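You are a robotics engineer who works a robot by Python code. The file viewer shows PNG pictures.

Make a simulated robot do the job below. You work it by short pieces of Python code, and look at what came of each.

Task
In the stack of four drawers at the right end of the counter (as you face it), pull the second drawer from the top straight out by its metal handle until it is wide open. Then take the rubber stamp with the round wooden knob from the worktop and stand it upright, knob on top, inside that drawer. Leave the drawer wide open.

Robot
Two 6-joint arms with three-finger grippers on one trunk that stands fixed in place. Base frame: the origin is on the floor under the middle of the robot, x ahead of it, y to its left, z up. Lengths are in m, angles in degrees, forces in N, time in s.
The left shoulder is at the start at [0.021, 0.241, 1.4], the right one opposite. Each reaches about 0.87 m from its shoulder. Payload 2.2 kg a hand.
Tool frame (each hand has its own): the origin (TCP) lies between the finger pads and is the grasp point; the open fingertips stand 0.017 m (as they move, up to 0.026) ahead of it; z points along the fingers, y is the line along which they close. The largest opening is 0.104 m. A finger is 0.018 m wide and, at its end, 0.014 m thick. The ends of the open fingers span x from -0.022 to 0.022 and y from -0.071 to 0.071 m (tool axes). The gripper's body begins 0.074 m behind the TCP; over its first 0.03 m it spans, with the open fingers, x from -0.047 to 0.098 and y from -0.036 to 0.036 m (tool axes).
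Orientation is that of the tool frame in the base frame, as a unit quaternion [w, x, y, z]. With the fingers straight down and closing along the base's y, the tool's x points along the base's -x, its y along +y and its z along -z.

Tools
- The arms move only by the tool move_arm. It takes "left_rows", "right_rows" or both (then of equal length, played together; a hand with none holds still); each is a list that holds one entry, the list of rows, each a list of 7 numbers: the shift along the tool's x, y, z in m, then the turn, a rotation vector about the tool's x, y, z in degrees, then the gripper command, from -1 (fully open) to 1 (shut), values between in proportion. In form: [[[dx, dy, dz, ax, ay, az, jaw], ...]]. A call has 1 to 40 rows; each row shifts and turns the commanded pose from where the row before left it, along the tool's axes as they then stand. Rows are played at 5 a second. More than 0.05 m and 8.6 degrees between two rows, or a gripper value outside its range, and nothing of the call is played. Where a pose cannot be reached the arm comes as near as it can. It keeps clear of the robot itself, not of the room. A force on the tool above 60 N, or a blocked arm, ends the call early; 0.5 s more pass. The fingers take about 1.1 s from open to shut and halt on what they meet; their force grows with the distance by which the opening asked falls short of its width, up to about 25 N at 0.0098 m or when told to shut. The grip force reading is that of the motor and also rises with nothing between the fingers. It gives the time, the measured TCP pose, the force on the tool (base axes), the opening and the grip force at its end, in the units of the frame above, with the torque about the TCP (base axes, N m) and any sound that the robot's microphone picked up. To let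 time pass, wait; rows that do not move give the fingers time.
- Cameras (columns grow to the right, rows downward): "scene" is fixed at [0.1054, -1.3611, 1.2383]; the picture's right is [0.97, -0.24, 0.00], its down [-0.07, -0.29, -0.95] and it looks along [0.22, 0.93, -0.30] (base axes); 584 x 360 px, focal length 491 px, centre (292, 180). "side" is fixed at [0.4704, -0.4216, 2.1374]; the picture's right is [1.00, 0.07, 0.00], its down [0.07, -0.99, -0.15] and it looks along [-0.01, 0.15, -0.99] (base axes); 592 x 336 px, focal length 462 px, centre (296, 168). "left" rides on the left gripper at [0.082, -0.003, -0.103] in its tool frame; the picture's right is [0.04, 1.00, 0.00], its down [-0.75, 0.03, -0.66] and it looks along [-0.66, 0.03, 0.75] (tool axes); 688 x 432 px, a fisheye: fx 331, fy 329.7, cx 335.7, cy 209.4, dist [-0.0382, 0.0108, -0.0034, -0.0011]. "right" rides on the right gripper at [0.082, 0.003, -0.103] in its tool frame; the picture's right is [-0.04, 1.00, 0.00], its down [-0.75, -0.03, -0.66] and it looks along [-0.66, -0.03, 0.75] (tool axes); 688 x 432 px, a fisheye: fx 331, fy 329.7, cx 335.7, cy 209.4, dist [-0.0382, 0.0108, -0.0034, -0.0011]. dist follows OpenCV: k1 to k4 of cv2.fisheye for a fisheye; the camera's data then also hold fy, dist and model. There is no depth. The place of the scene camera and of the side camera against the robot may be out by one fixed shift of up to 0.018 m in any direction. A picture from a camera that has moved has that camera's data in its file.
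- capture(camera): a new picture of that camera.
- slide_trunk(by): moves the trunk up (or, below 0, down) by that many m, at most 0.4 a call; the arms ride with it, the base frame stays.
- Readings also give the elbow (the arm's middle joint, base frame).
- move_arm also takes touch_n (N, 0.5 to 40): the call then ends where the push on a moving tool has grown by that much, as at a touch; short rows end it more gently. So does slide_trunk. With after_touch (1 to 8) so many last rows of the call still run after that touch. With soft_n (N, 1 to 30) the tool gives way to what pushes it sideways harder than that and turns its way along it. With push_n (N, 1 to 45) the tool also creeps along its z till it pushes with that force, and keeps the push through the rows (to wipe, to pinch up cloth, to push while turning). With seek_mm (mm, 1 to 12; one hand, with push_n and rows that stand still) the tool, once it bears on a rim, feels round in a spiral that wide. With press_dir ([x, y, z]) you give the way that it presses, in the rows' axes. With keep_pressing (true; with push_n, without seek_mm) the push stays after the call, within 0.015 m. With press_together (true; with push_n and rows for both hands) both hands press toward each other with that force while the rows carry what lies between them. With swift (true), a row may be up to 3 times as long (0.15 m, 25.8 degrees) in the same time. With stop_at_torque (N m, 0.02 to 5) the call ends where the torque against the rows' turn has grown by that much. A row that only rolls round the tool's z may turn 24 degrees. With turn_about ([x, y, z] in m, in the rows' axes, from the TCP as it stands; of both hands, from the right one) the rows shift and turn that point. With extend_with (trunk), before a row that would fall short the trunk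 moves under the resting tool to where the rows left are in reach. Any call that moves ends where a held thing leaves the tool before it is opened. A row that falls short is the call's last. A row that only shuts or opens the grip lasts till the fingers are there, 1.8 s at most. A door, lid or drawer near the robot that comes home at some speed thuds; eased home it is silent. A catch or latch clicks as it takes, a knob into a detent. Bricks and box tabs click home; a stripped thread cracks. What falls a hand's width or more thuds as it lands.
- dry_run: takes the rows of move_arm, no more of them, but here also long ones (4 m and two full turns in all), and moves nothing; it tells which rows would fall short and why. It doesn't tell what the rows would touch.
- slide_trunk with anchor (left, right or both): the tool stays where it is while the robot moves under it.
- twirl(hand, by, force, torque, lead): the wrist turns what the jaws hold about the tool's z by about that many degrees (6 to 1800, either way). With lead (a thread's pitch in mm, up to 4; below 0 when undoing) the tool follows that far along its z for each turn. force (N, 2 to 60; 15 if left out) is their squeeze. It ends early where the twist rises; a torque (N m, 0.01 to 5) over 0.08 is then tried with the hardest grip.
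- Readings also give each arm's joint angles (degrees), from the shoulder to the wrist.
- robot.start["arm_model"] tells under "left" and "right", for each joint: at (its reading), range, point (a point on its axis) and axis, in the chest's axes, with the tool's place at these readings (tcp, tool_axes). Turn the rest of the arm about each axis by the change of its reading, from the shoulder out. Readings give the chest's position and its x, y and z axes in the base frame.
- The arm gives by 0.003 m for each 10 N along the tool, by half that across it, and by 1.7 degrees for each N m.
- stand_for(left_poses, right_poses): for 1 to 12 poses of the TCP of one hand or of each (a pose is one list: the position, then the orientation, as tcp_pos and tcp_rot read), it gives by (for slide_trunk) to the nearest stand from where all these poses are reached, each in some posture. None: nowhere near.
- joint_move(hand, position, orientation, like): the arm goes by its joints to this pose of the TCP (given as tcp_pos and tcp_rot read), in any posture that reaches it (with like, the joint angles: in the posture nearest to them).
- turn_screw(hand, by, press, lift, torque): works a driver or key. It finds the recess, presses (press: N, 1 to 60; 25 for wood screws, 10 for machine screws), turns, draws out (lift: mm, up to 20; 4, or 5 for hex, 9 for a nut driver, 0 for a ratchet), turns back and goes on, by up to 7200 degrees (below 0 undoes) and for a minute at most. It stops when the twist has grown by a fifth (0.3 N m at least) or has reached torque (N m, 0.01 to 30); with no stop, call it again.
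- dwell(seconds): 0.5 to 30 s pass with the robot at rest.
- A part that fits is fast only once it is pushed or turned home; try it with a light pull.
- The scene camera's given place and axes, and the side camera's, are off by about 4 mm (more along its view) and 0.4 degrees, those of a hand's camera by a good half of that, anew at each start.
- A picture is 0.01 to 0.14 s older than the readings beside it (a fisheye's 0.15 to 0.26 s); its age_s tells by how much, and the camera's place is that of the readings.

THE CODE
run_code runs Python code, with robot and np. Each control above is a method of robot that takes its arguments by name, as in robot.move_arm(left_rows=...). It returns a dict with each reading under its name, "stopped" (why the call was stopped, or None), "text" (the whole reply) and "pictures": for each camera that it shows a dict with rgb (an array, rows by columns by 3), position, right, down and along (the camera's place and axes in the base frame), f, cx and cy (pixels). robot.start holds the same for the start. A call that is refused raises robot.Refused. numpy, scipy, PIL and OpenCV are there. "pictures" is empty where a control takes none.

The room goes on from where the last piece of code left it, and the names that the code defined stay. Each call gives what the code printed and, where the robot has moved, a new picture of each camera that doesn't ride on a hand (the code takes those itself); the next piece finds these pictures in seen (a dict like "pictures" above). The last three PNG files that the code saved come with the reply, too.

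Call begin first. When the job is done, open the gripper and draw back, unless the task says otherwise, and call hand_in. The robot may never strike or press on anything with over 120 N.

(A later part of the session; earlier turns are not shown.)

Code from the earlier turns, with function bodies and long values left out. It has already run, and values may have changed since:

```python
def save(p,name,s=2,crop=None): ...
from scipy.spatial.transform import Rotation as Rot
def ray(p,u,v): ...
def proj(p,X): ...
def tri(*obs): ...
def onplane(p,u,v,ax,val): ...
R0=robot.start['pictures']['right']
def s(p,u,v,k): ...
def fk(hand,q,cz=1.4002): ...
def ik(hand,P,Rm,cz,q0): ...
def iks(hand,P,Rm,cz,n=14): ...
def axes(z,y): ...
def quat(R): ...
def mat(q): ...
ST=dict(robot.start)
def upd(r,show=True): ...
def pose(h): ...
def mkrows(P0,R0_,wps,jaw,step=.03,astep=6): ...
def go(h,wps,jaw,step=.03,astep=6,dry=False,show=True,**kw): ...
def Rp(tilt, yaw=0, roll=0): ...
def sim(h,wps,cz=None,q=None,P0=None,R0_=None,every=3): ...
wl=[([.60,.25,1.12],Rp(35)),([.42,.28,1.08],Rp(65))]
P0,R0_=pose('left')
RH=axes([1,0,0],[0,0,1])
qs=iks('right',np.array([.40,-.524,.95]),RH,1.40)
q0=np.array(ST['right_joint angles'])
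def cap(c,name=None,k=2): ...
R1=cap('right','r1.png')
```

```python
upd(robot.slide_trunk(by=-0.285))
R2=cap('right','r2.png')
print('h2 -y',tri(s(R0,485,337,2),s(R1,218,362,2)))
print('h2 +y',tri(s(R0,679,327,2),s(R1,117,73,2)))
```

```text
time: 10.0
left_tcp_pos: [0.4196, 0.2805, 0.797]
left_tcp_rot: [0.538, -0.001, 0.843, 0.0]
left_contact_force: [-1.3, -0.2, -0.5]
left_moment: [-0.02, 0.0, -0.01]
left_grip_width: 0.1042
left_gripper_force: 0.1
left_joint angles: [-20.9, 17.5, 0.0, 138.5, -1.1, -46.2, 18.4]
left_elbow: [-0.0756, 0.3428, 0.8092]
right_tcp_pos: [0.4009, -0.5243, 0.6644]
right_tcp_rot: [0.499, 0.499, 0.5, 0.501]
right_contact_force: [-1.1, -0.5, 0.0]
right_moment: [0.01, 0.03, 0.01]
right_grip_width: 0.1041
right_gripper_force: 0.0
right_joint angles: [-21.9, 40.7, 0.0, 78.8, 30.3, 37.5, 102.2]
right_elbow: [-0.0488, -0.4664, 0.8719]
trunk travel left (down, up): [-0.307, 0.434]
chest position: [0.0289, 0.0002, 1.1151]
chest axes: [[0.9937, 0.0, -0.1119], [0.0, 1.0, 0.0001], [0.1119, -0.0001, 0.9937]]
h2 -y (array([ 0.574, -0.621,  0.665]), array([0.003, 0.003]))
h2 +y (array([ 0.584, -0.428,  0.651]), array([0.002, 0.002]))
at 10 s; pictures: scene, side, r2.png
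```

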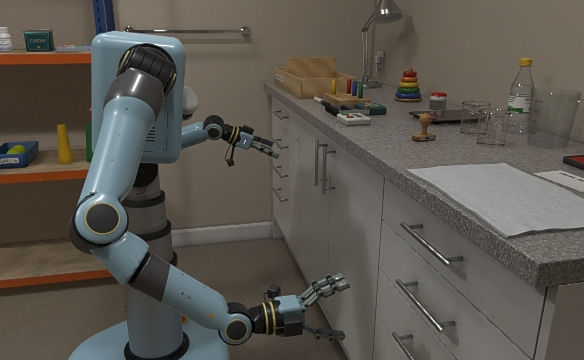

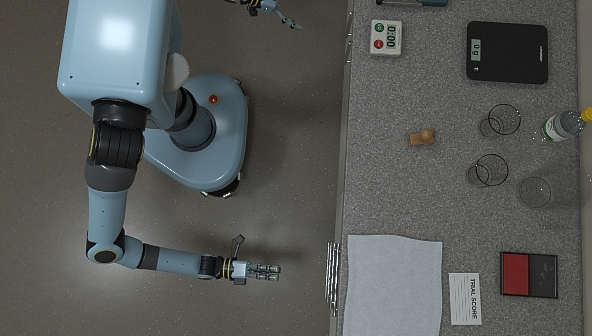

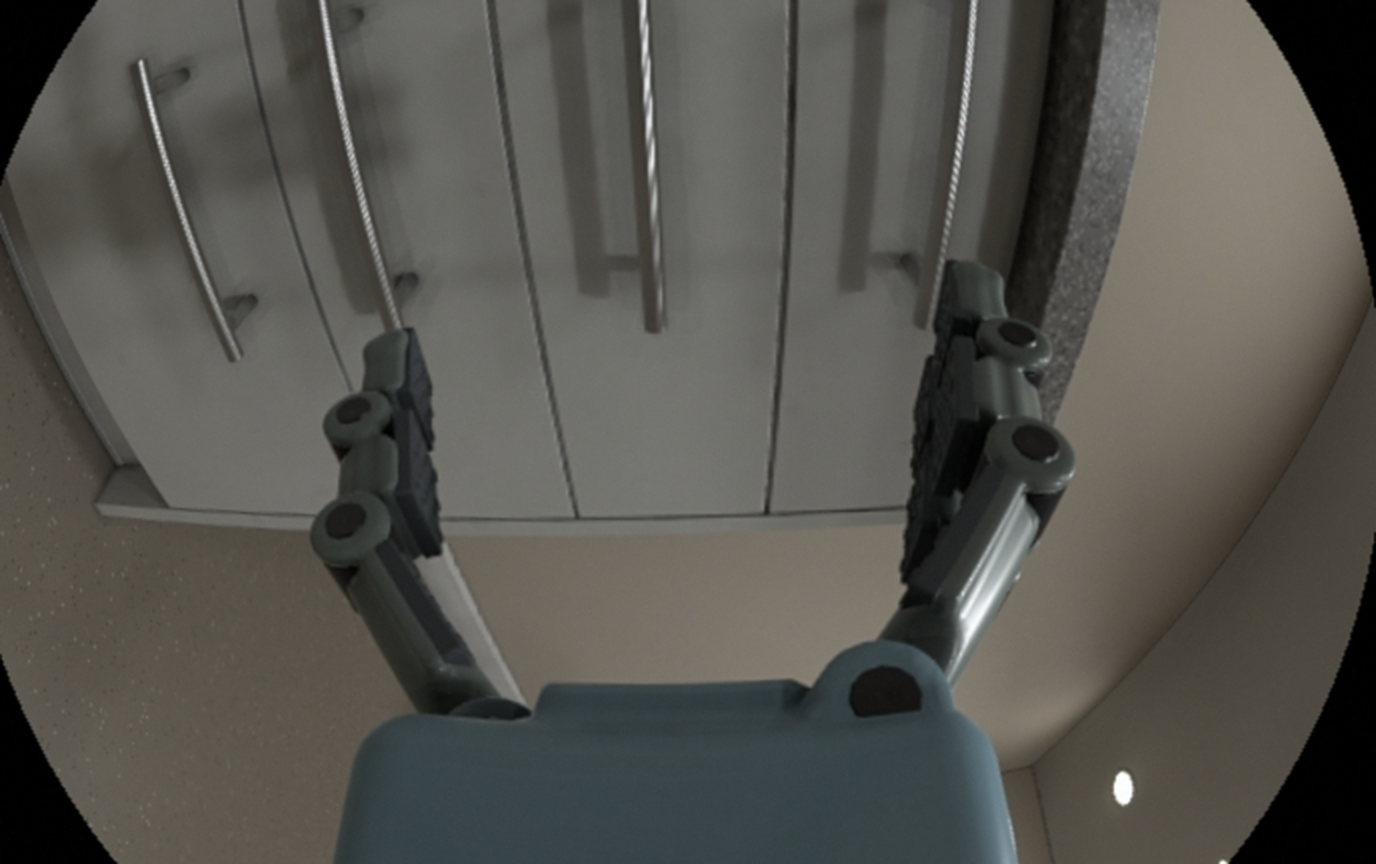

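```python
_fk0=fk
def fk(hand,q,cz=None):
    p,R,pts=_fk0(hand,q,0.0); c0=np.array([.003,0,0]); p=p-c0; pts=pts-c0
    if cz is None or not np.isscalar(cz):
        c,C=(np.array(ST['chest position']),np.array(ST['chest axes']).T) if cz is None else cz
    else: c,C=np.array([.003,0,cz]),np.eye(3)
    return C@p+c,C@R,pts@C.T+c
_f=_fk0
def sim(h,wps,cz=None,q=None,P0=None,R0_=None,every=3):
    q=np.array(ST[h+'_joint angles']) if q is None else q
    if P0 is None: P0,R0_=pose(h)
    for k,r in enumerate(mkrows(P0,R0_,wps,0)):
        P0=P0+R0_@np.array(r[:3]); R0_=R0_@Rot.from_rotvec(np.radians(r[3:6])).as_matrix()
        q,e=ik(h,P0,R0_,cz,q)
        if k%every==0 or e>.05: print(k,P0,q.round(0),round(e,2),'elbow',fk(h,q,cz)[2][3],'wrist',fk(h,q,cz)[2][5])
    print('end',q.round(0)); return q
print(fk('right',ST['right_joint angles'])[0],ST['right_tcp_pos'])
sim('right',[([.585,-.524,.66],RH),([.10,-.524,.66],RH)])
print('h2 -y',tri(s(R0,485,337,2),s(R1,218,362,2),s(R2,654,331,2)))
print('h2 -y',tri(s(R1,218,362,2),s(R2,654,331,2)))
go('right',[([.51,-.524,.66],RH)],-0.4)
R3=cap('right','r3.png')
```

```text
[ 0.399 -0.524  0.664] [0.4009, -0.5243, 0.6644]
0 [ 0.427 -0.524  0.664] [-17.  39.   0.  76.  26.  35. 106.] 0.0 elbow [-0.029 -0.458  0.857] wrist [ 0.215 -0.525  0.664]
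3 [ 0.506 -0.524  0.662] [ -2.  35.   0.  66.   9.  31. 117.] 0.0 elbow [ 0.038 -0.435  0.829] wrist [ 0.294 -0.524  0.662]
6 [ 0.585 -0.524  0.66 ] [ 15.  30.   0.  49.  -8.  33. 126.] 0.0 elbow [ 0.124 -0.41   0.823] wrist [ 0.373 -0.524  0.66 ]
9 [ 0.499 -0.524  0.66 ] [ -3.  35.   0.  67.  10.  32. 116.] 0.0 elbow [ 0.033 -0.436  0.83 ] wrist [ 0.287 -0.524  0.66 ]
12 [ 0.414 -0.524  0.66 ] [-19.  39.   0.  77.  27.  36. 104.] 0.0 elbow [-0.037 -0.459  0.86 ] wrist [ 0.202 -0.524  0.66 ]
15 [ 0.328 -0.524  0.66 ] [-33.  43.   0.  82.  37.  46.  98.] 0.0 elbow [-0.088 -0.473  0.899] wrist [ 0.116 -0.524  0.66 ]
18 [ 0.243 -0.524  0.66 ] [-45.  43.   0.  83.  40.  56.  96.] 0.0 elbow [-0.126 -0.477  0.933] wrist [ 0.031 -0.524  0.66 ]
21 [ 0.157 -0.524  0.66 ] [-53.  42.   0.  80.  38.  67.  97.] 0.0 elbow [-0.157 -0.468  0.956] wrist [-0.055 -0.524  0.66 ]
end [-56.  39.   0.  76.  36.  74.  99.]
h2 -y (array([ 0.584, -0.628,  0.652]), array([0.004, 0.003, 0.002]))
h2 -y (array([ 0.585, -0.631,  0.651]), array([0., 0.]))
time: 11.3
left_tcp_pos: [0.4195, 0.2804, 0.7965]
left_tcp_rot: [0.538, -0.001, 0.843, 0.0]
left_contact_force: [0.7, -0.2, -0.8]
left_moment: [0.0, 0.03, 0.02]
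left_grip_width: 0.1042
left_gripper_force: 0.1
left_joint angles: [-20.9, 17.5, 0.0, 138.4, -1.1, -46.3, 18.4]
left_elbow: [-0.0756, 0.3428, 0.8092]
right_tcp_pos: [0.5102, -0.5245, 0.662]
right_tcp_rot: [0.5, 0.499, 0.5, 0.501]
right_contact_force: [-0.6, 0.0, -0.1]
right_moment: [0.01, -0.01, 0.02]
right_grip_width: 0.0728
right_gripper_force: 0.1
right_joint angles: [-1.1, 34.3, 0.0, 65.2, 8.0, 31.4, 117.3]
right_elbow: [0.04, -0.4332, 0.8285]
right joints allow a turn about the tool's z of: [50.0, -290.0]
trunk travel left (down, up): [-0.307, 0.434]
chest position: [0.0287, 0.0002, 1.115]
chest axes: [[0.9937, -0.0001, -0.1118], [0.0002, 1.0, 0.0001], [0.1118, -0.0001, 0.9937]]
at 11 s; pictures: scene, side, r3.png
```

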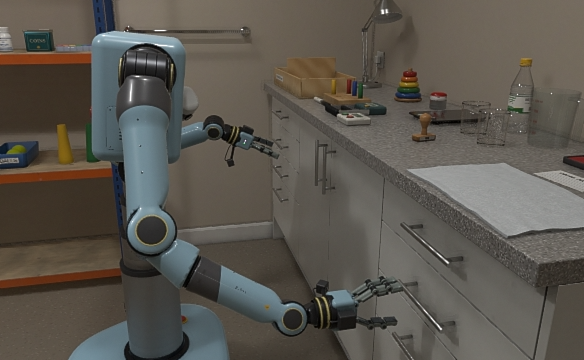

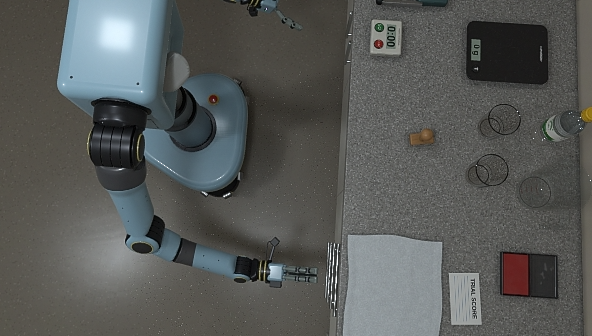

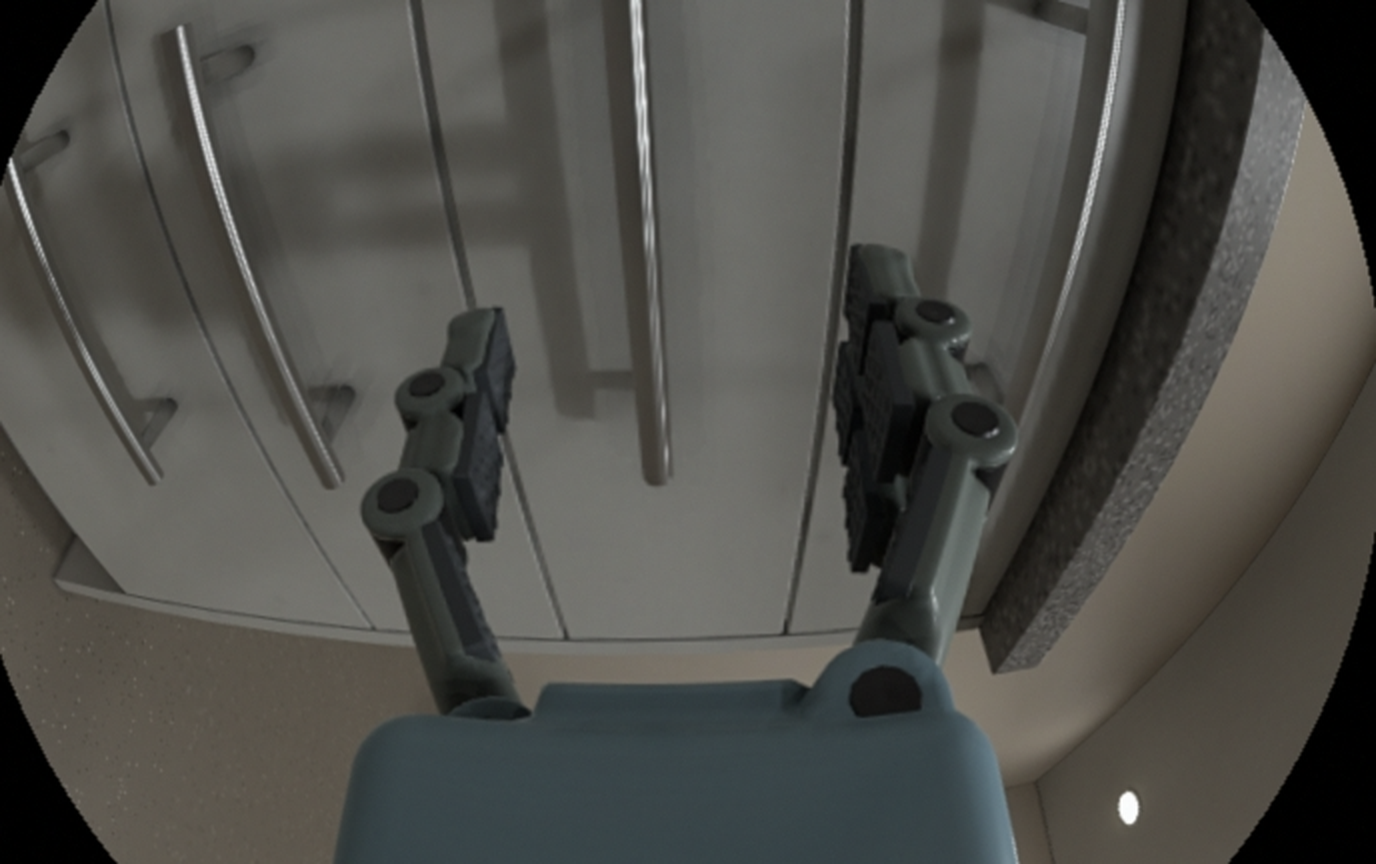

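```python
print('h2 -y',tri(s(R1,218,362,2),s(R2,654,331,2),s(R3,657,483,2)))
print('h2 -y',tri(s(R2,654,331,2),s(R3,657,483,2)))
print('h3 -y',tri(s(R1,96,378,2),s(R3,335,486,2)))
print('h3 +y',tri(s(R0,678,261,2),s(R3,178,29,2)))
print('h4 -y',tri(s(R2,237,359,2),s(R3,157,482,2),s(R1,28,387,2)))
print('h4 +y',tri(s(R2,140,61,2),s(R0,679,220,2)))
print('gap12 end',tri(s(R2,767,514,2),s(R3,787,634,2)))
print('gap23 end',tri(s(R2,577,518,2),s(R3,567,639,2),s(R1,272,513,2)))
print('h3 root',tri(s(R2,408,283,2),s(R3,341,398,2),s(R1,107,329,2)))
for u,v in((657,480),(650,300),(635,100),(629,5)): print(onplane(R3,(u+.5)/2-.5,(v+.5)/2-.5,0,.583))
```

```text
h2 -y (array([ 0.586, -0.631,  0.651]), array([0.001, 0.   , 0.001]))
h2 -y (array([ 0.587, -0.632,  0.651]), array([0., 0.]))
h3 -y (array([ 0.583, -0.629,  0.51 ]), array([0.002, 0.002]))
h3 +y (array([ 0.579, -0.428,  0.517]), array([0.002, 0.002]))
h4 -y (array([ 0.584, -0.63 ,  0.387]), array([0.   , 0.001, 0.001]))
h4 +y (array([ 0.583, -0.427,  0.389]), array([0.003, 0.003]))
gap12 end (array([ 0.629, -0.83 ,  0.726]), array([0., 0.]))
gap23 end (array([ 0.623, -0.821,  0.581]), array([0.   , 0.001, 0.001]))
h3 root (array([ 0.617, -0.608,  0.509]), array([0.001, 0.002, 0.001]))
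[ 0.583 -0.626  0.652]
[ 0.583 -0.546  0.654]
[ 0.583 -0.483  0.654]
[ 0.583 -0.456  0.654]
at 11 s; pictures: none, as the robot has not moved
```

```python
go('right',[([.55,-.528,.652],RH)],-0.2,step=.02,show=False)
go('right',[([.584,-.528,.653],RH)],-0.2,step=.01,touch_n=6)
R4=cap('right','r4.png')
```

```text
time: 14.2
left_tcp_pos: [0.4199, 0.2791, 0.7962]
left_tcp_rot: [0.538, -0.001, 0.843, 0.0]
left_contact_force: [-0.2, -1.5, -0.1]
left_moment: [-0.01, -0.02, 0.03]
left_grip_width: 0.1042
left_gripper_force: 0.0
left_joint angles: [-21.0, 17.5, 0.0, 138.4, -1.1, -46.2, 18.4]
left_elbow: [-0.0722, 0.345, 0.81]
right_tcp_pos: [0.5818, -0.5277, 0.652]
right_tcp_rot: [0.497, 0.501, 0.502, 0.5]
right_contact_force: [-0.4, 0.5, 0.2]
right_moment: [0.02, -0.04, -0.01]
right_grip_width: 0.0621
right_gripper_force: 0.2
right_joint angles: [16.2, 29.5, 0.0, 46.4, -8.8, 35.4, 126.5]
right_elbow: [0.1326, -0.4097, 0.8228]
right joints allow a turn about the tool's z of: [40.0, -300.0]
trunk travel left (down, up): [-0.307, 0.434]
chest position: [0.0289, 0.0003, 1.115]
chest axes: [[0.9937, 0.0, -0.112], [0.0, 1.0, 0.0], [0.112, 0.0, 0.9937]]
at 14 s; pictures: scene, side, r4.png
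```

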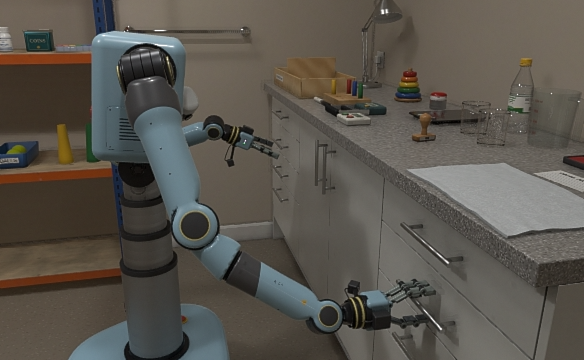

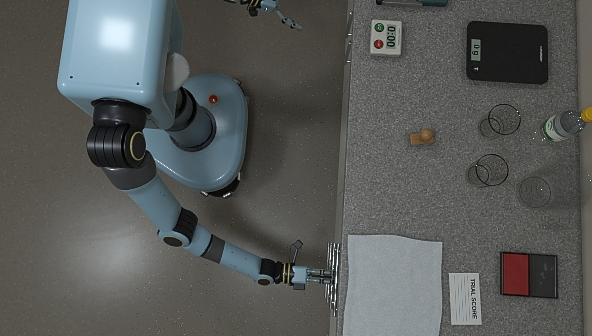

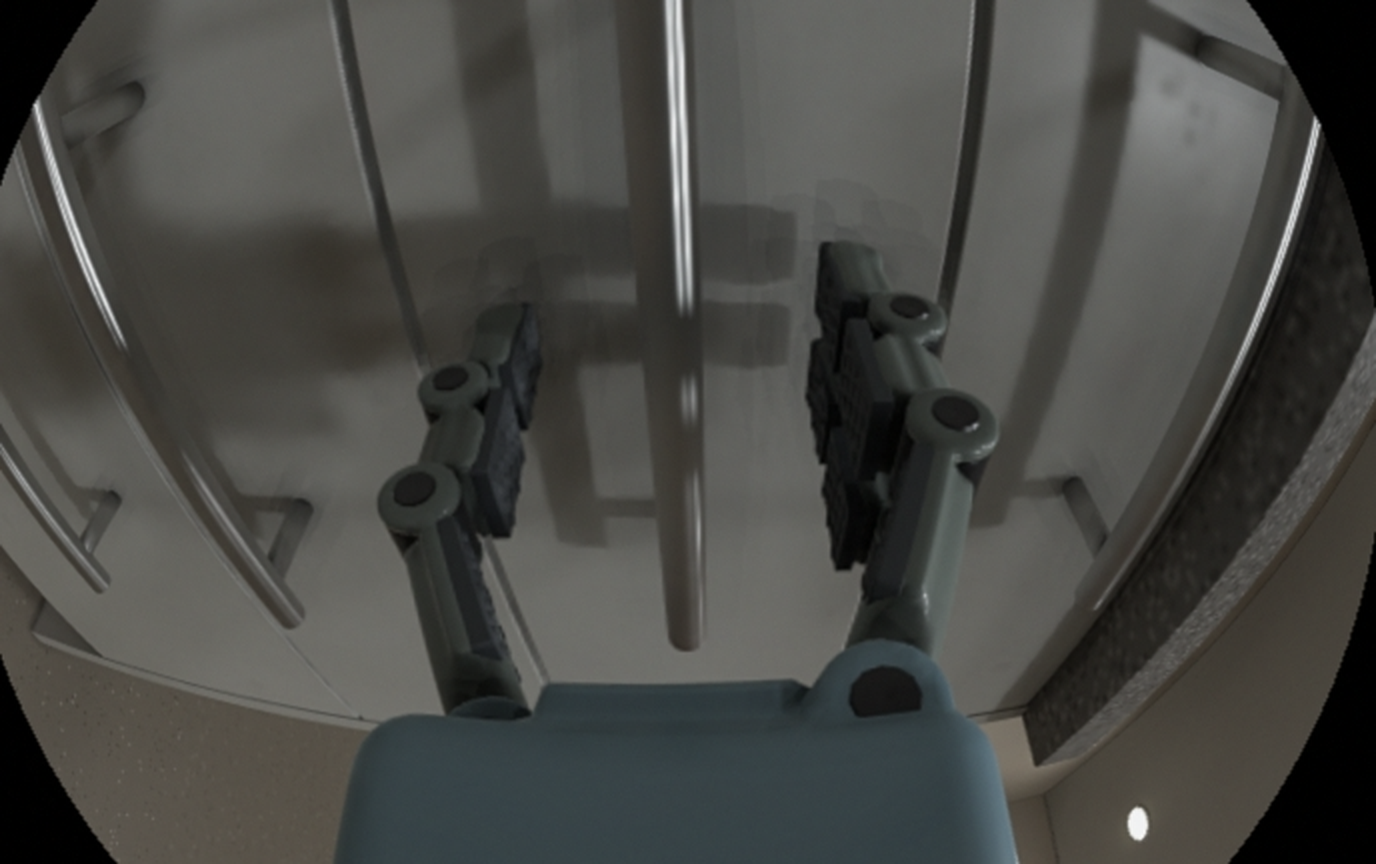

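```python
print('h2 -y',tri(s(R3,657,483,2),s(R4,686,648,2)))
print('h3 -y',tri(s(R3,335,486,2),s(R4,294,625,2)))
print('h3 root',tri(s(R3,341,398,2),s(R4,300,510,2)))
P,_=pose('right')
go('right',[([.585,-.528,.6525],RH)],-0.2,step=.01,touch_n=6,show=False)
print(ST['right_tcp_pos'],ST['stopped'])
upd(robot.move_arm(right_rows=[[[0,0,0,0,0,0,.4],[0,0,0,0,0,0,1],[0,0,0,0,0,0,1],[0,0,0,0,0,0,1]]]))
R5=cap('right','r5.png')
```

```text
h2 -y (array([ 0.574, -0.618,  0.653]), array([0., 0.]))
h3 -y (array([ 0.576, -0.62 ,  0.518]), array([0., 0.]))
h3 root (array([ 0.62 , -0.609,  0.508]), array([0.001, 0.001]))
[0.5853, -0.5289, 0.6525] None
time: 16.8
left_tcp_pos: [0.42, 0.279, 0.7961]
left_tcp_rot: [0.538, -0.001, 0.843, 0.0]
left_contact_force: [0.0, 1.4, 0.4]
left_mean force: [-0.03, 0.15, -0.18]
left_moment: [0.0, 0.0, 0.0]
left_grip_width: 0.1042
left_gripper_force: 0.1
left_joint angles: [-20.9, 17.5, 0.0, 138.4, -1.1, -46.2, 18.4]
left_elbow: [-0.0722, 0.345, 0.81]
right_tcp_pos: [0.5858, -0.5292, 0.6522]
right_tcp_rot: [0.503, 0.5, 0.498, 0.499]
right_contact_force: [0.3, -1.0, 0.5]
right_mean force: [0.43, -0.23, 0.16]
right_moment: [-0.05, -0.02, 0.02]
right_grip_width: 0.0001
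right_gripper_force: 19.2
right_joint angles: [17.1, 29.1, 0.0, 45.1, -8.2, 35.8, 125.2]
right_elbow: [0.132, -0.4084, 0.8263]
right joints allow a turn about the tool's z of: [40.0, -290.0]
trunk travel left (down, up): [-0.307, 0.434]
chest position: [0.029, 0.0001, 1.1149]
chest axes: [[0.9937, 0.0, -0.1121], [0.0, 1.0, 0.0002], [0.1121, -0.0002, 0.9937]]
at 17 s; pictures: scene, side, r5.png
```

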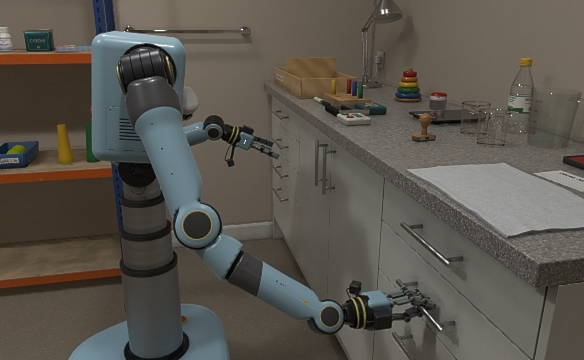

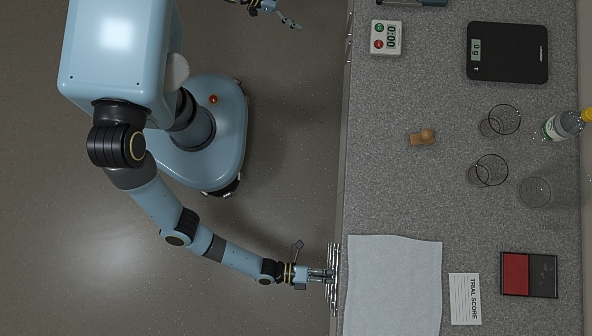

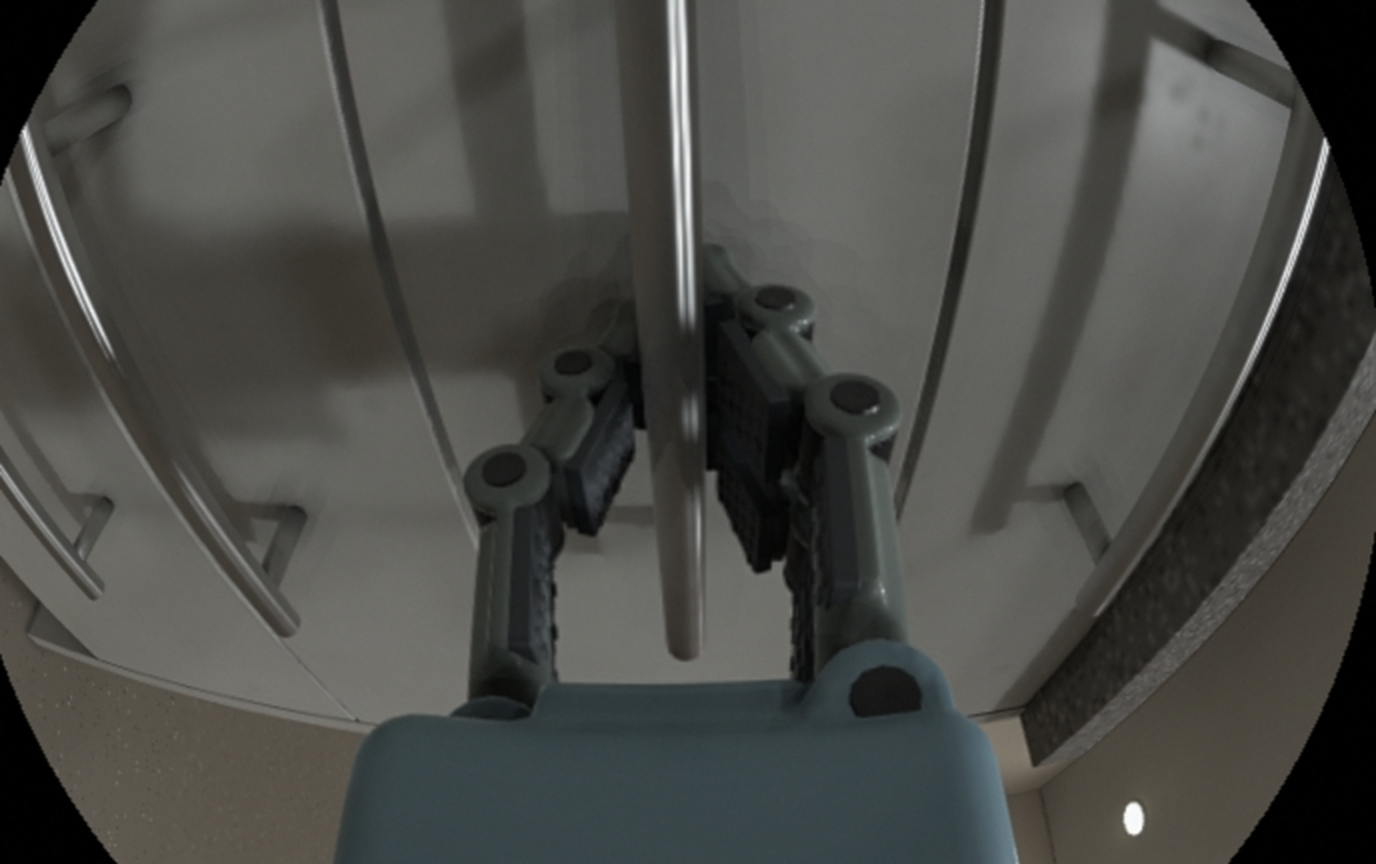

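```python
def brief(h='right'):
    print('t',ST['time'],'pos',ST[h+'_tcp_pos'],'F',ST[h+'_contact_force'],'M',ST[h+'_moment'],'w',ST[h+'_grip_width'],'gf',ST[h+'_gripper_force'],'stop',ST['stopped'])
for i in range(3):
    r=upd(robot.move_arm(right_rows=[[[0,0,-.005,0,0,0,1]]*4],touch_n=25),False); brief()
    if r['stopped']: break
print(r['text'])
R6=cap('right','r6.png')
```

```text
t 18.1 pos [0.5671, -0.5272, 0.6518] F [3.5, -2.3, -0.7] M [-0.08, -0.03, -0.09] w 0.0001 gf 19.2 stop None
t 19.4 pos [0.5475, -0.5287, 0.6522] F [2.9, -2.4, 0.2] M [-0.1, -0.02, -0.09] w 0.0001 gf 19.4 stop None
t 20.6 pos [0.5276, -0.5281, 0.6536] F [2.0, 1.1, -0.8] M [-0.12, -0.01, -0.1] w 0.0001 gf 19.4 stop None
time: 20.6
left_tcp_pos: [0.4201, 0.279, 0.7961]
left_tcp_rot: [0.538, -0.001, 0.843, 0.0]
left_contact_force: [-0.2, -0.6, -0.3]
left_moment: [0.0, -0.02, -0.04]
left_grip_width: 0.1042
left_gripper_force: 0.1
left_joint angles: [-20.9, 17.5, 0.0, 138.4, -1.1, -46.2, 18.4]
left_elbow: [-0.0722, 0.345, 0.81]
right_tcp_pos: [0.5276, -0.5281, 0.6536]
right_tcp_rot: [0.503, 0.501, 0.498, 0.499]
right_contact_force: [2.0, 1.1, -0.8]
right_moment: [-0.12, -0.01, -0.1]
right_grip_width: 0.0001
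right_gripper_force: 19.4
right_joint angles: [3.8, 32.4, 0.0, 59.0, 3.4, 33.2, 119.4]
right_elbow: [0.0652, -0.424, 0.8239]
right joints allow a turn about the tool's z of: [50.0, -290.0]
trunk travel left (down, up): [-0.307, 0.434]
chest position: [0.0292, 0.0001, 1.1149]
chest axes: [[0.9937, 0.0002, -0.1124], [-0.0002, 1.0, 0.0003], [0.1124, -0.0003, 0.9937]]
at 21 s; pictures: scene, side, r6.png
```

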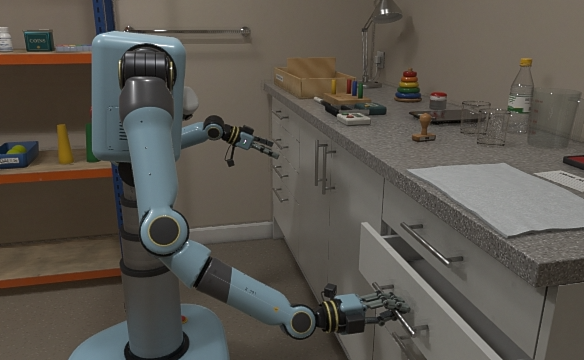

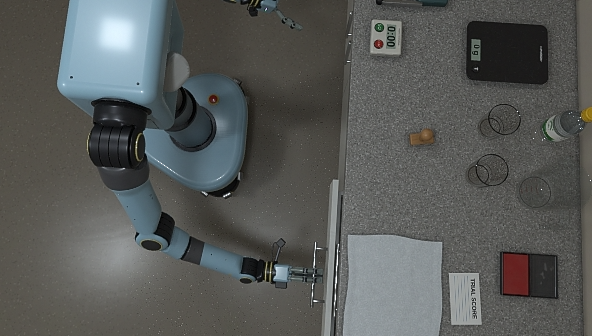

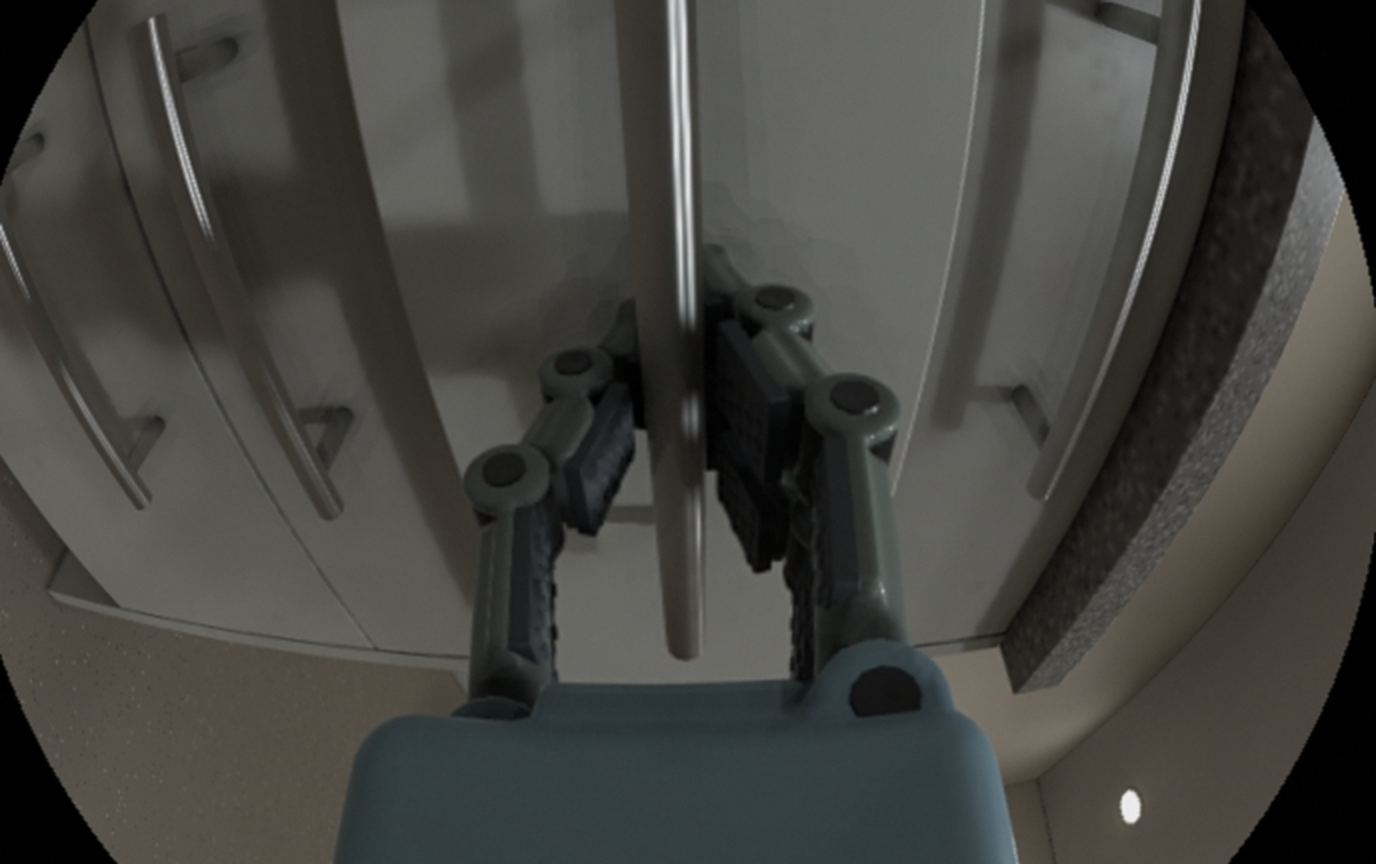

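```python
for x in (.46,.39,.33):
    r=go('right',[([x,-.528,.6525],RH)],1,step=.005,touch_n=12,show=False); brief()
    if r['stopped']: print(r['text']); break
R7=cap('right','r7.png')
```

```text
t 23.8 pos [0.4605, -0.5285, 0.6517] F [3.4, -2.0, 0.0] M [0.06, -0.03, -0.12] w 0.0001 gf 19.5 stop None
t 27.3 pos [0.3897, -0.5287, 0.6522] F [3.9, 2.8, 0.6] M [-0.1, -0.06, -0.1] w 0.0001 gf 18.9 stop None
t 30.1 pos [0.3285, -0.5286, 0.6532] F [2.9, -2.3, 0.4] M [0.11, -0.05, 0.16] w 0.0001 gf 19.0 stop None
at 30 s; pictures: scene, side, r7.png
```

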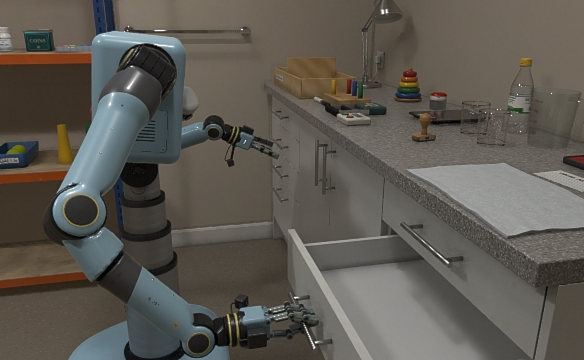

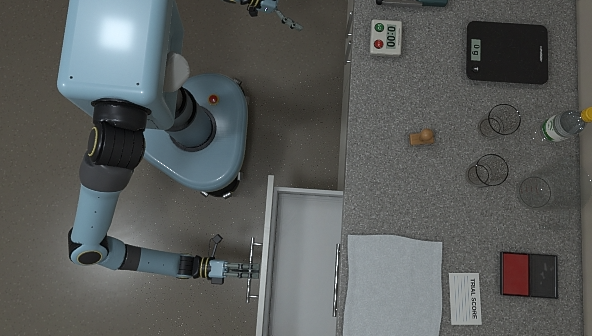

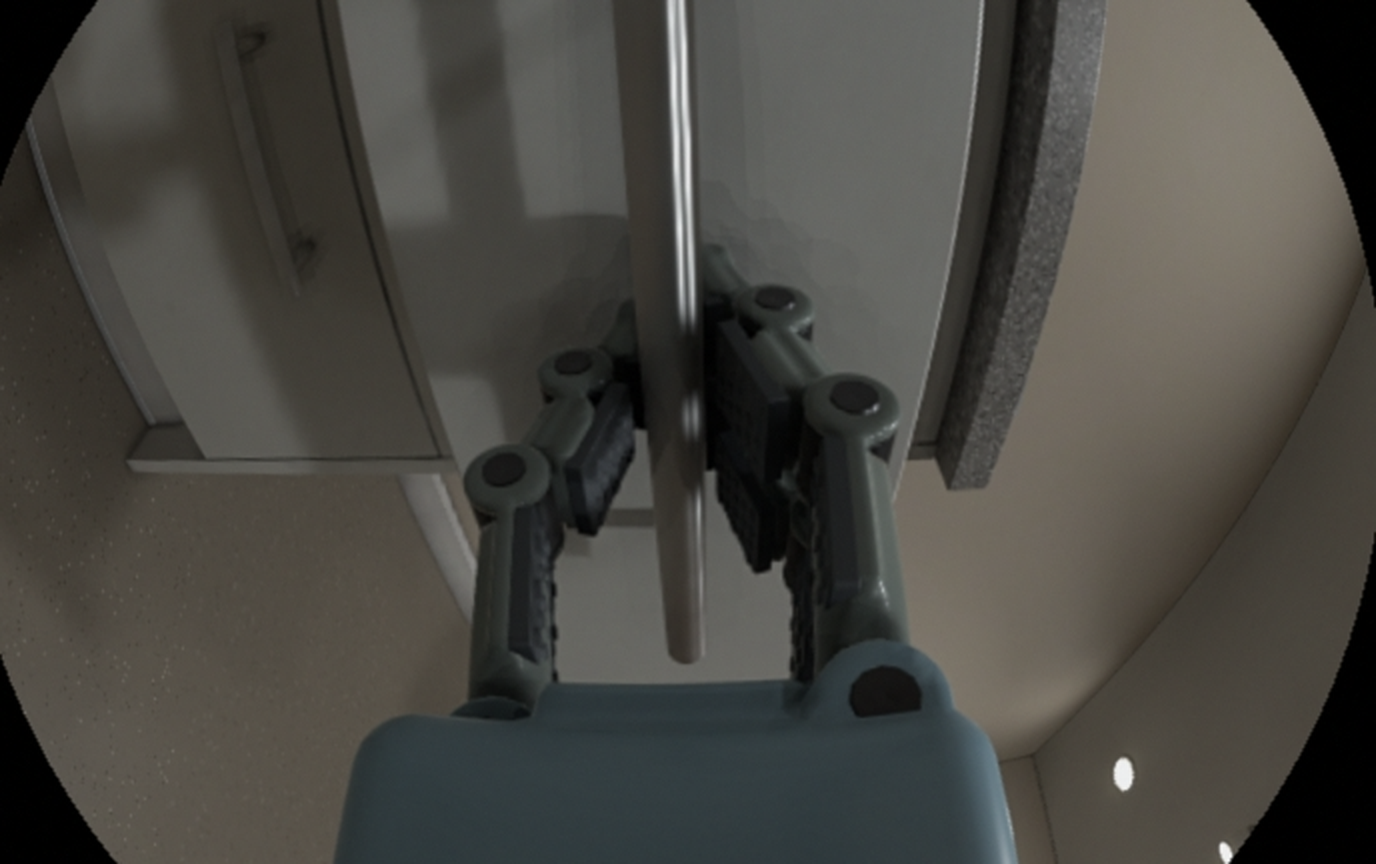

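```python
for x in (.28,.23,.18,.14):
    r=go('right',[([x,-.5285,.6525],RH)],1,step=.004,touch_n=8,show=False); brief()
    if r['stopped'] or ST['right_contact_force'][0]>8: print(r['text']); break
R8=cap('right','r8.png')
```

```text
t 33.2 pos [0.2813, -0.5292, 0.6518] F [3.4, -5.2, 0.1] M [-0.03, -0.02, 0.23] w 0.0001 gf 18.8 stop None
t 36.2 pos [0.2311, -0.5282, 0.652] F [2.2, -6.5, -3.8] M [-0.02, -0.02, 0.17] w 0.0001 gf 18.9 stop None
t 39.2 pos [0.1803, -0.5277, 0.6531] F [3.1, -3.5, -7.4] M [0.02, -0.06, 0.03] w 0.0001 gf 19.2 stop None
t 41.9 pos [0.1389, -0.527, 0.6525] F [3.0, 2.3, 0.9] M [0.01, -0.05, -0.05] w 0.0001 gf 18.9 stop None
at 42 s; pictures: scene, side, r8.png
```

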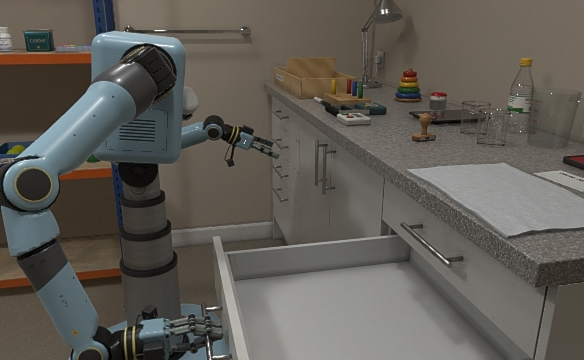

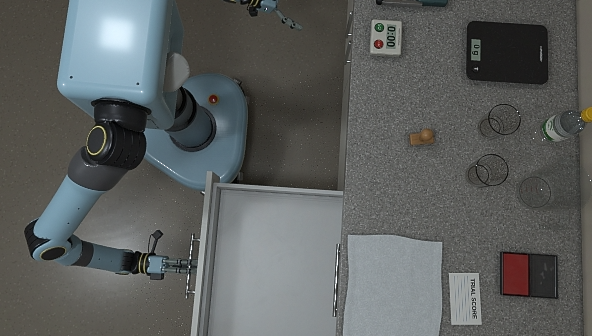

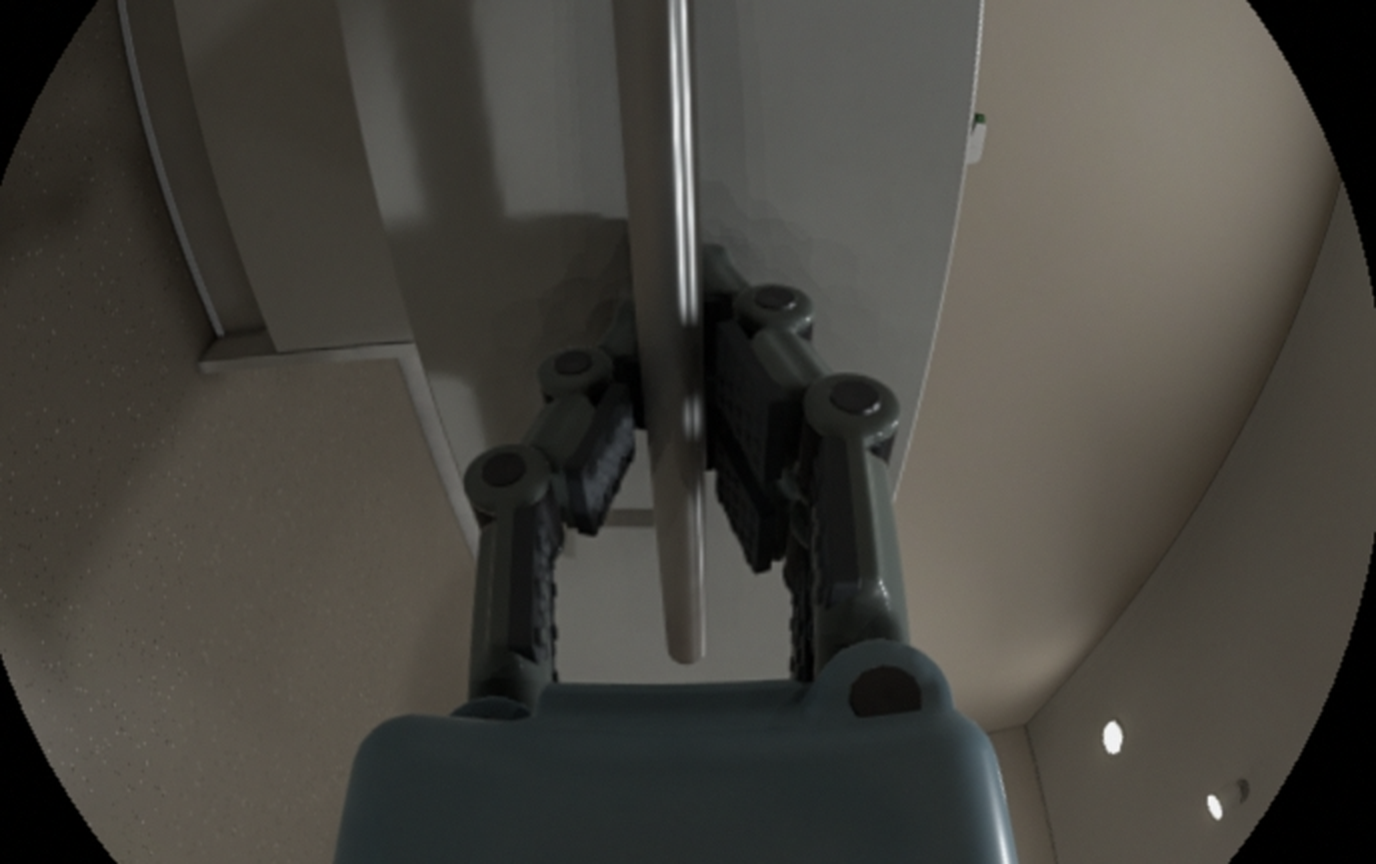

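```python
print(ST['right_joint angles'])
sim('right',[([.02,-.527,.6525],RH)],every=1)
for x in (.12,.10,.08):
    r=go('right',[([x,-.527,.6525],RH)],1,step=.003,touch_n=7,show=False); brief()
    if r['stopped'] or ST['right_contact_force'][0]>7: print(r['text']); break
```

```text
[-52.2, 39.9, 0.0, 76.1, 35.5, 69.7, 99.6]
0 [ 0.109 -0.527  0.652] [-54.  39.   0.  74.  34.  73. 101.] 0.0 elbow [-0.17  -0.455  0.955] wrist [-0.103 -0.528  0.652]
1 [ 0.079 -0.527  0.652] [-55.  37.   0.  71.  33.  77. 102.] 0.0 elbow [-0.178 -0.448  0.957] wrist [-0.133 -0.528  0.652]
2 [ 0.05  -0.527  0.652] [-56.  36.   0.  67.  31.  81. 103.] 0.0 elbow [-0.185 -0.44   0.958] wrist [-0.162 -0.527  0.652]
3 [ 0.02  -0.527  0.652] [-56.  34.   0.  63.  30.  85. 105.] 0.0 elbow [-0.191 -0.432  0.956] wrist [-0.192 -0.527  0.652]
end [-56.  34.   0.  63.  30.  85. 105.]
t 43.6 pos [0.1216, -0.5283, 0.6514] F [2.9, -1.2, 0.7] M [0.07, 0.02, 0.1] w 0.0001 gf 19.4 stop None
t 45.4 pos [0.1123, -0.5283, 0.6512] F [3.1, 0.1, -0.4] M [-0.06, -0.03, -0.06] w 0.0001 gf 19.2 stop stopped in row 7 (right hand): the force on the tool changed by as much as was asked; the commanded pose now lies on the row's line, as far along as the tool got
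time: 45.4
left_tcp_pos: [0.4201, 0.2783, 0.7968]
left_tcp_rot: [0.537, -0.002, 0.843, 0.001]
left_contact_force: [-0.2, 0.7, 0.3]
left_moment: [0.01, 0.01, -0.01]
left_grip_width: 0.1042
left_gripper_force: 0.1
left_joint angles: [-20.9, 17.5, 0.0, 138.4, -1.2, -46.2, 18.4]
left_elbow: [-0.0734, 0.3446, 0.8115]
right_tcp_pos: [0.1123, -0.5283, 0.6512]
right_tcp_rot: [0.499, 0.5, 0.501, 0.5]
right_contact_force: [3.1, 0.1, -0.4]
right_moment: [-0.06, -0.03, -0.06]
right_grip_width: 0.0001
right_gripper_force: 19.2
right_joint angles: [-53.8, 38.7, 0.0, 74.0, 34.4, 73.2, 100.4]
right_elbow: [-0.1672, -0.4534, 0.9552]
right joints allow a turn about the tool's z of: [70.0, -270.0]
trunk travel left (down, up): [-0.308, 0.433]
chest position: [0.0284, 0.0, 1.1165]
chest axes: [[0.9937, -0.0005, -0.1121], [0.0005, 1.0, 0.0003], [0.1121, -0.0004, 0.9937]]
stopped in row 7 (right hand): the force on the tool changed by as much as was asked; the commanded pose now lies on the row's line, as far along as the tool got
at 45 s; pictures: scene, side
```

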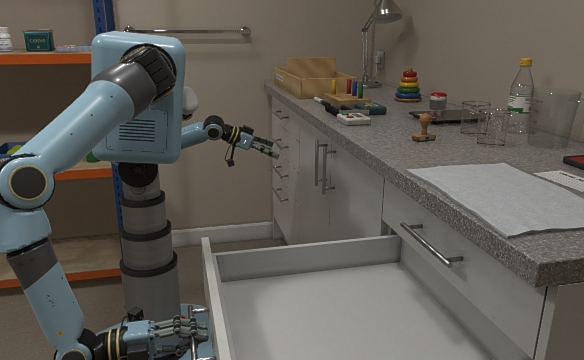

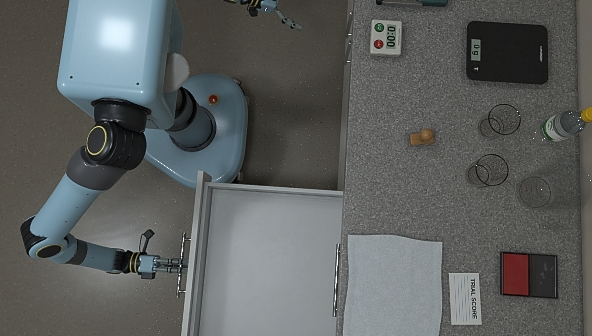

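```python
r=upd(robot.move_arm(right_rows=[[[0,0,-.001,0,0,0,1]]*3+[[0,0,0,0,0,0,1]]*3],touch_n=12),False); brief(); print(ST.get('right_mean force'))
```

```text
t 46.8 pos [0.1123, -0.5283, 0.6512] F [6.6, -2.4, -0.7] M [0.17, -0.03, 0.03] w 0.0001 gf 19.0 stop None
[6.69, -2.02, 0.3]
at 47 s; pictures: scene, side
```

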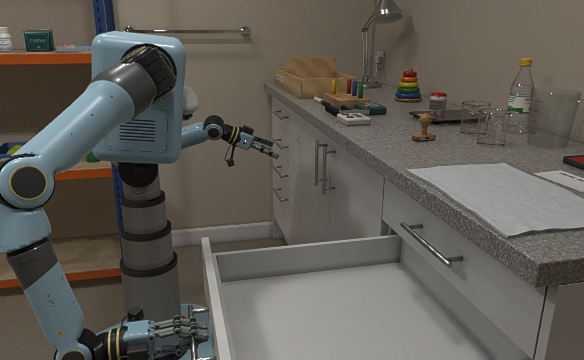

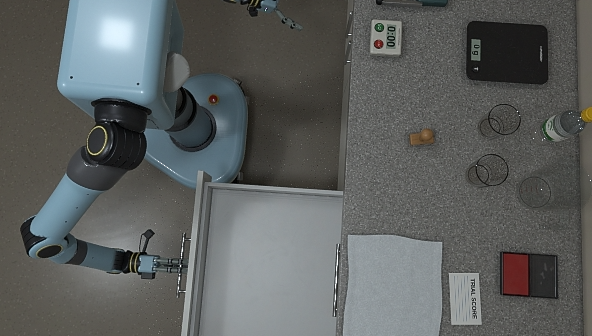

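```python
upd(robot.move_arm(right_rows=[[[0,0,.0025,0,0,0,1],[0,0,0,0,0,0,.5],[0,0,0,0,0,0,0],[0,0,0,0,0,0,-.3],[0,0,0,0,0,0,-.3]]]),False); brief()
r=go('right',[([.03,-.528,.652],RH)],-.3,step=.01,touch_n=6,show=False); brief()
print(r['text'])
R9=cap('right','r9.png')
```

```text
t 48.5 pos [0.1104, -0.5285, 0.6526] F [0.8, -0.7, -0.6] M [-0.03, 0.0, 0.0] w 0.0677 gf 0.1 stop None
t 52.1 pos [0.03, -0.5255, 0.6523] F [0.2, 0.0, 0.4] M [-0.03, 0.04, 0.01] w 0.0677 gf 0.0 stop None
time: 52.1
left_tcp_pos: [0.4198, 0.2785, 0.7969]
left_tcp_rot: [0.537, -0.002, 0.843, 0.001]
left_contact_force: [0.4, 0.0, 0.8]
left_moment: [0.03, -0.02, -0.02]
left_grip_width: 0.1042
left_gripper_force: 0.0
left_joint angles: [-20.9, 17.5, 0.0, 138.4, -1.1, -46.2, 18.4]
left_elbow: [-0.077, 0.3445, 0.8086]
right_tcp_pos: [0.03, -0.5255, 0.6523]
right_tcp_rot: [0.499, 0.5, 0.502, 0.5]
right_contact_force: [0.2, 0.0, 0.4]
right_moment: [-0.03, 0.04, 0.01]
right_grip_width: 0.0677
right_gripper_force: 0.0
right_joint angles: [-56.2, 34.4, 0.0, 64.7, 30.2, 84.1, 104.1]
right_elbow: [-0.1879, -0.4353, 0.9564]
right joints allow a turn about the tool's z of: [60.0, -270.0]
trunk travel left (down, up): [-0.308, 0.433]
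chest position: [0.0288, 0.0005, 1.116]
chest axes: [[0.9937, 0.0, -0.1117], [0.0, 1.0, 0.0001], [0.1117, -0.0001, 0.9937]]
at 52 s; pictures: scene, side, r9.png
```

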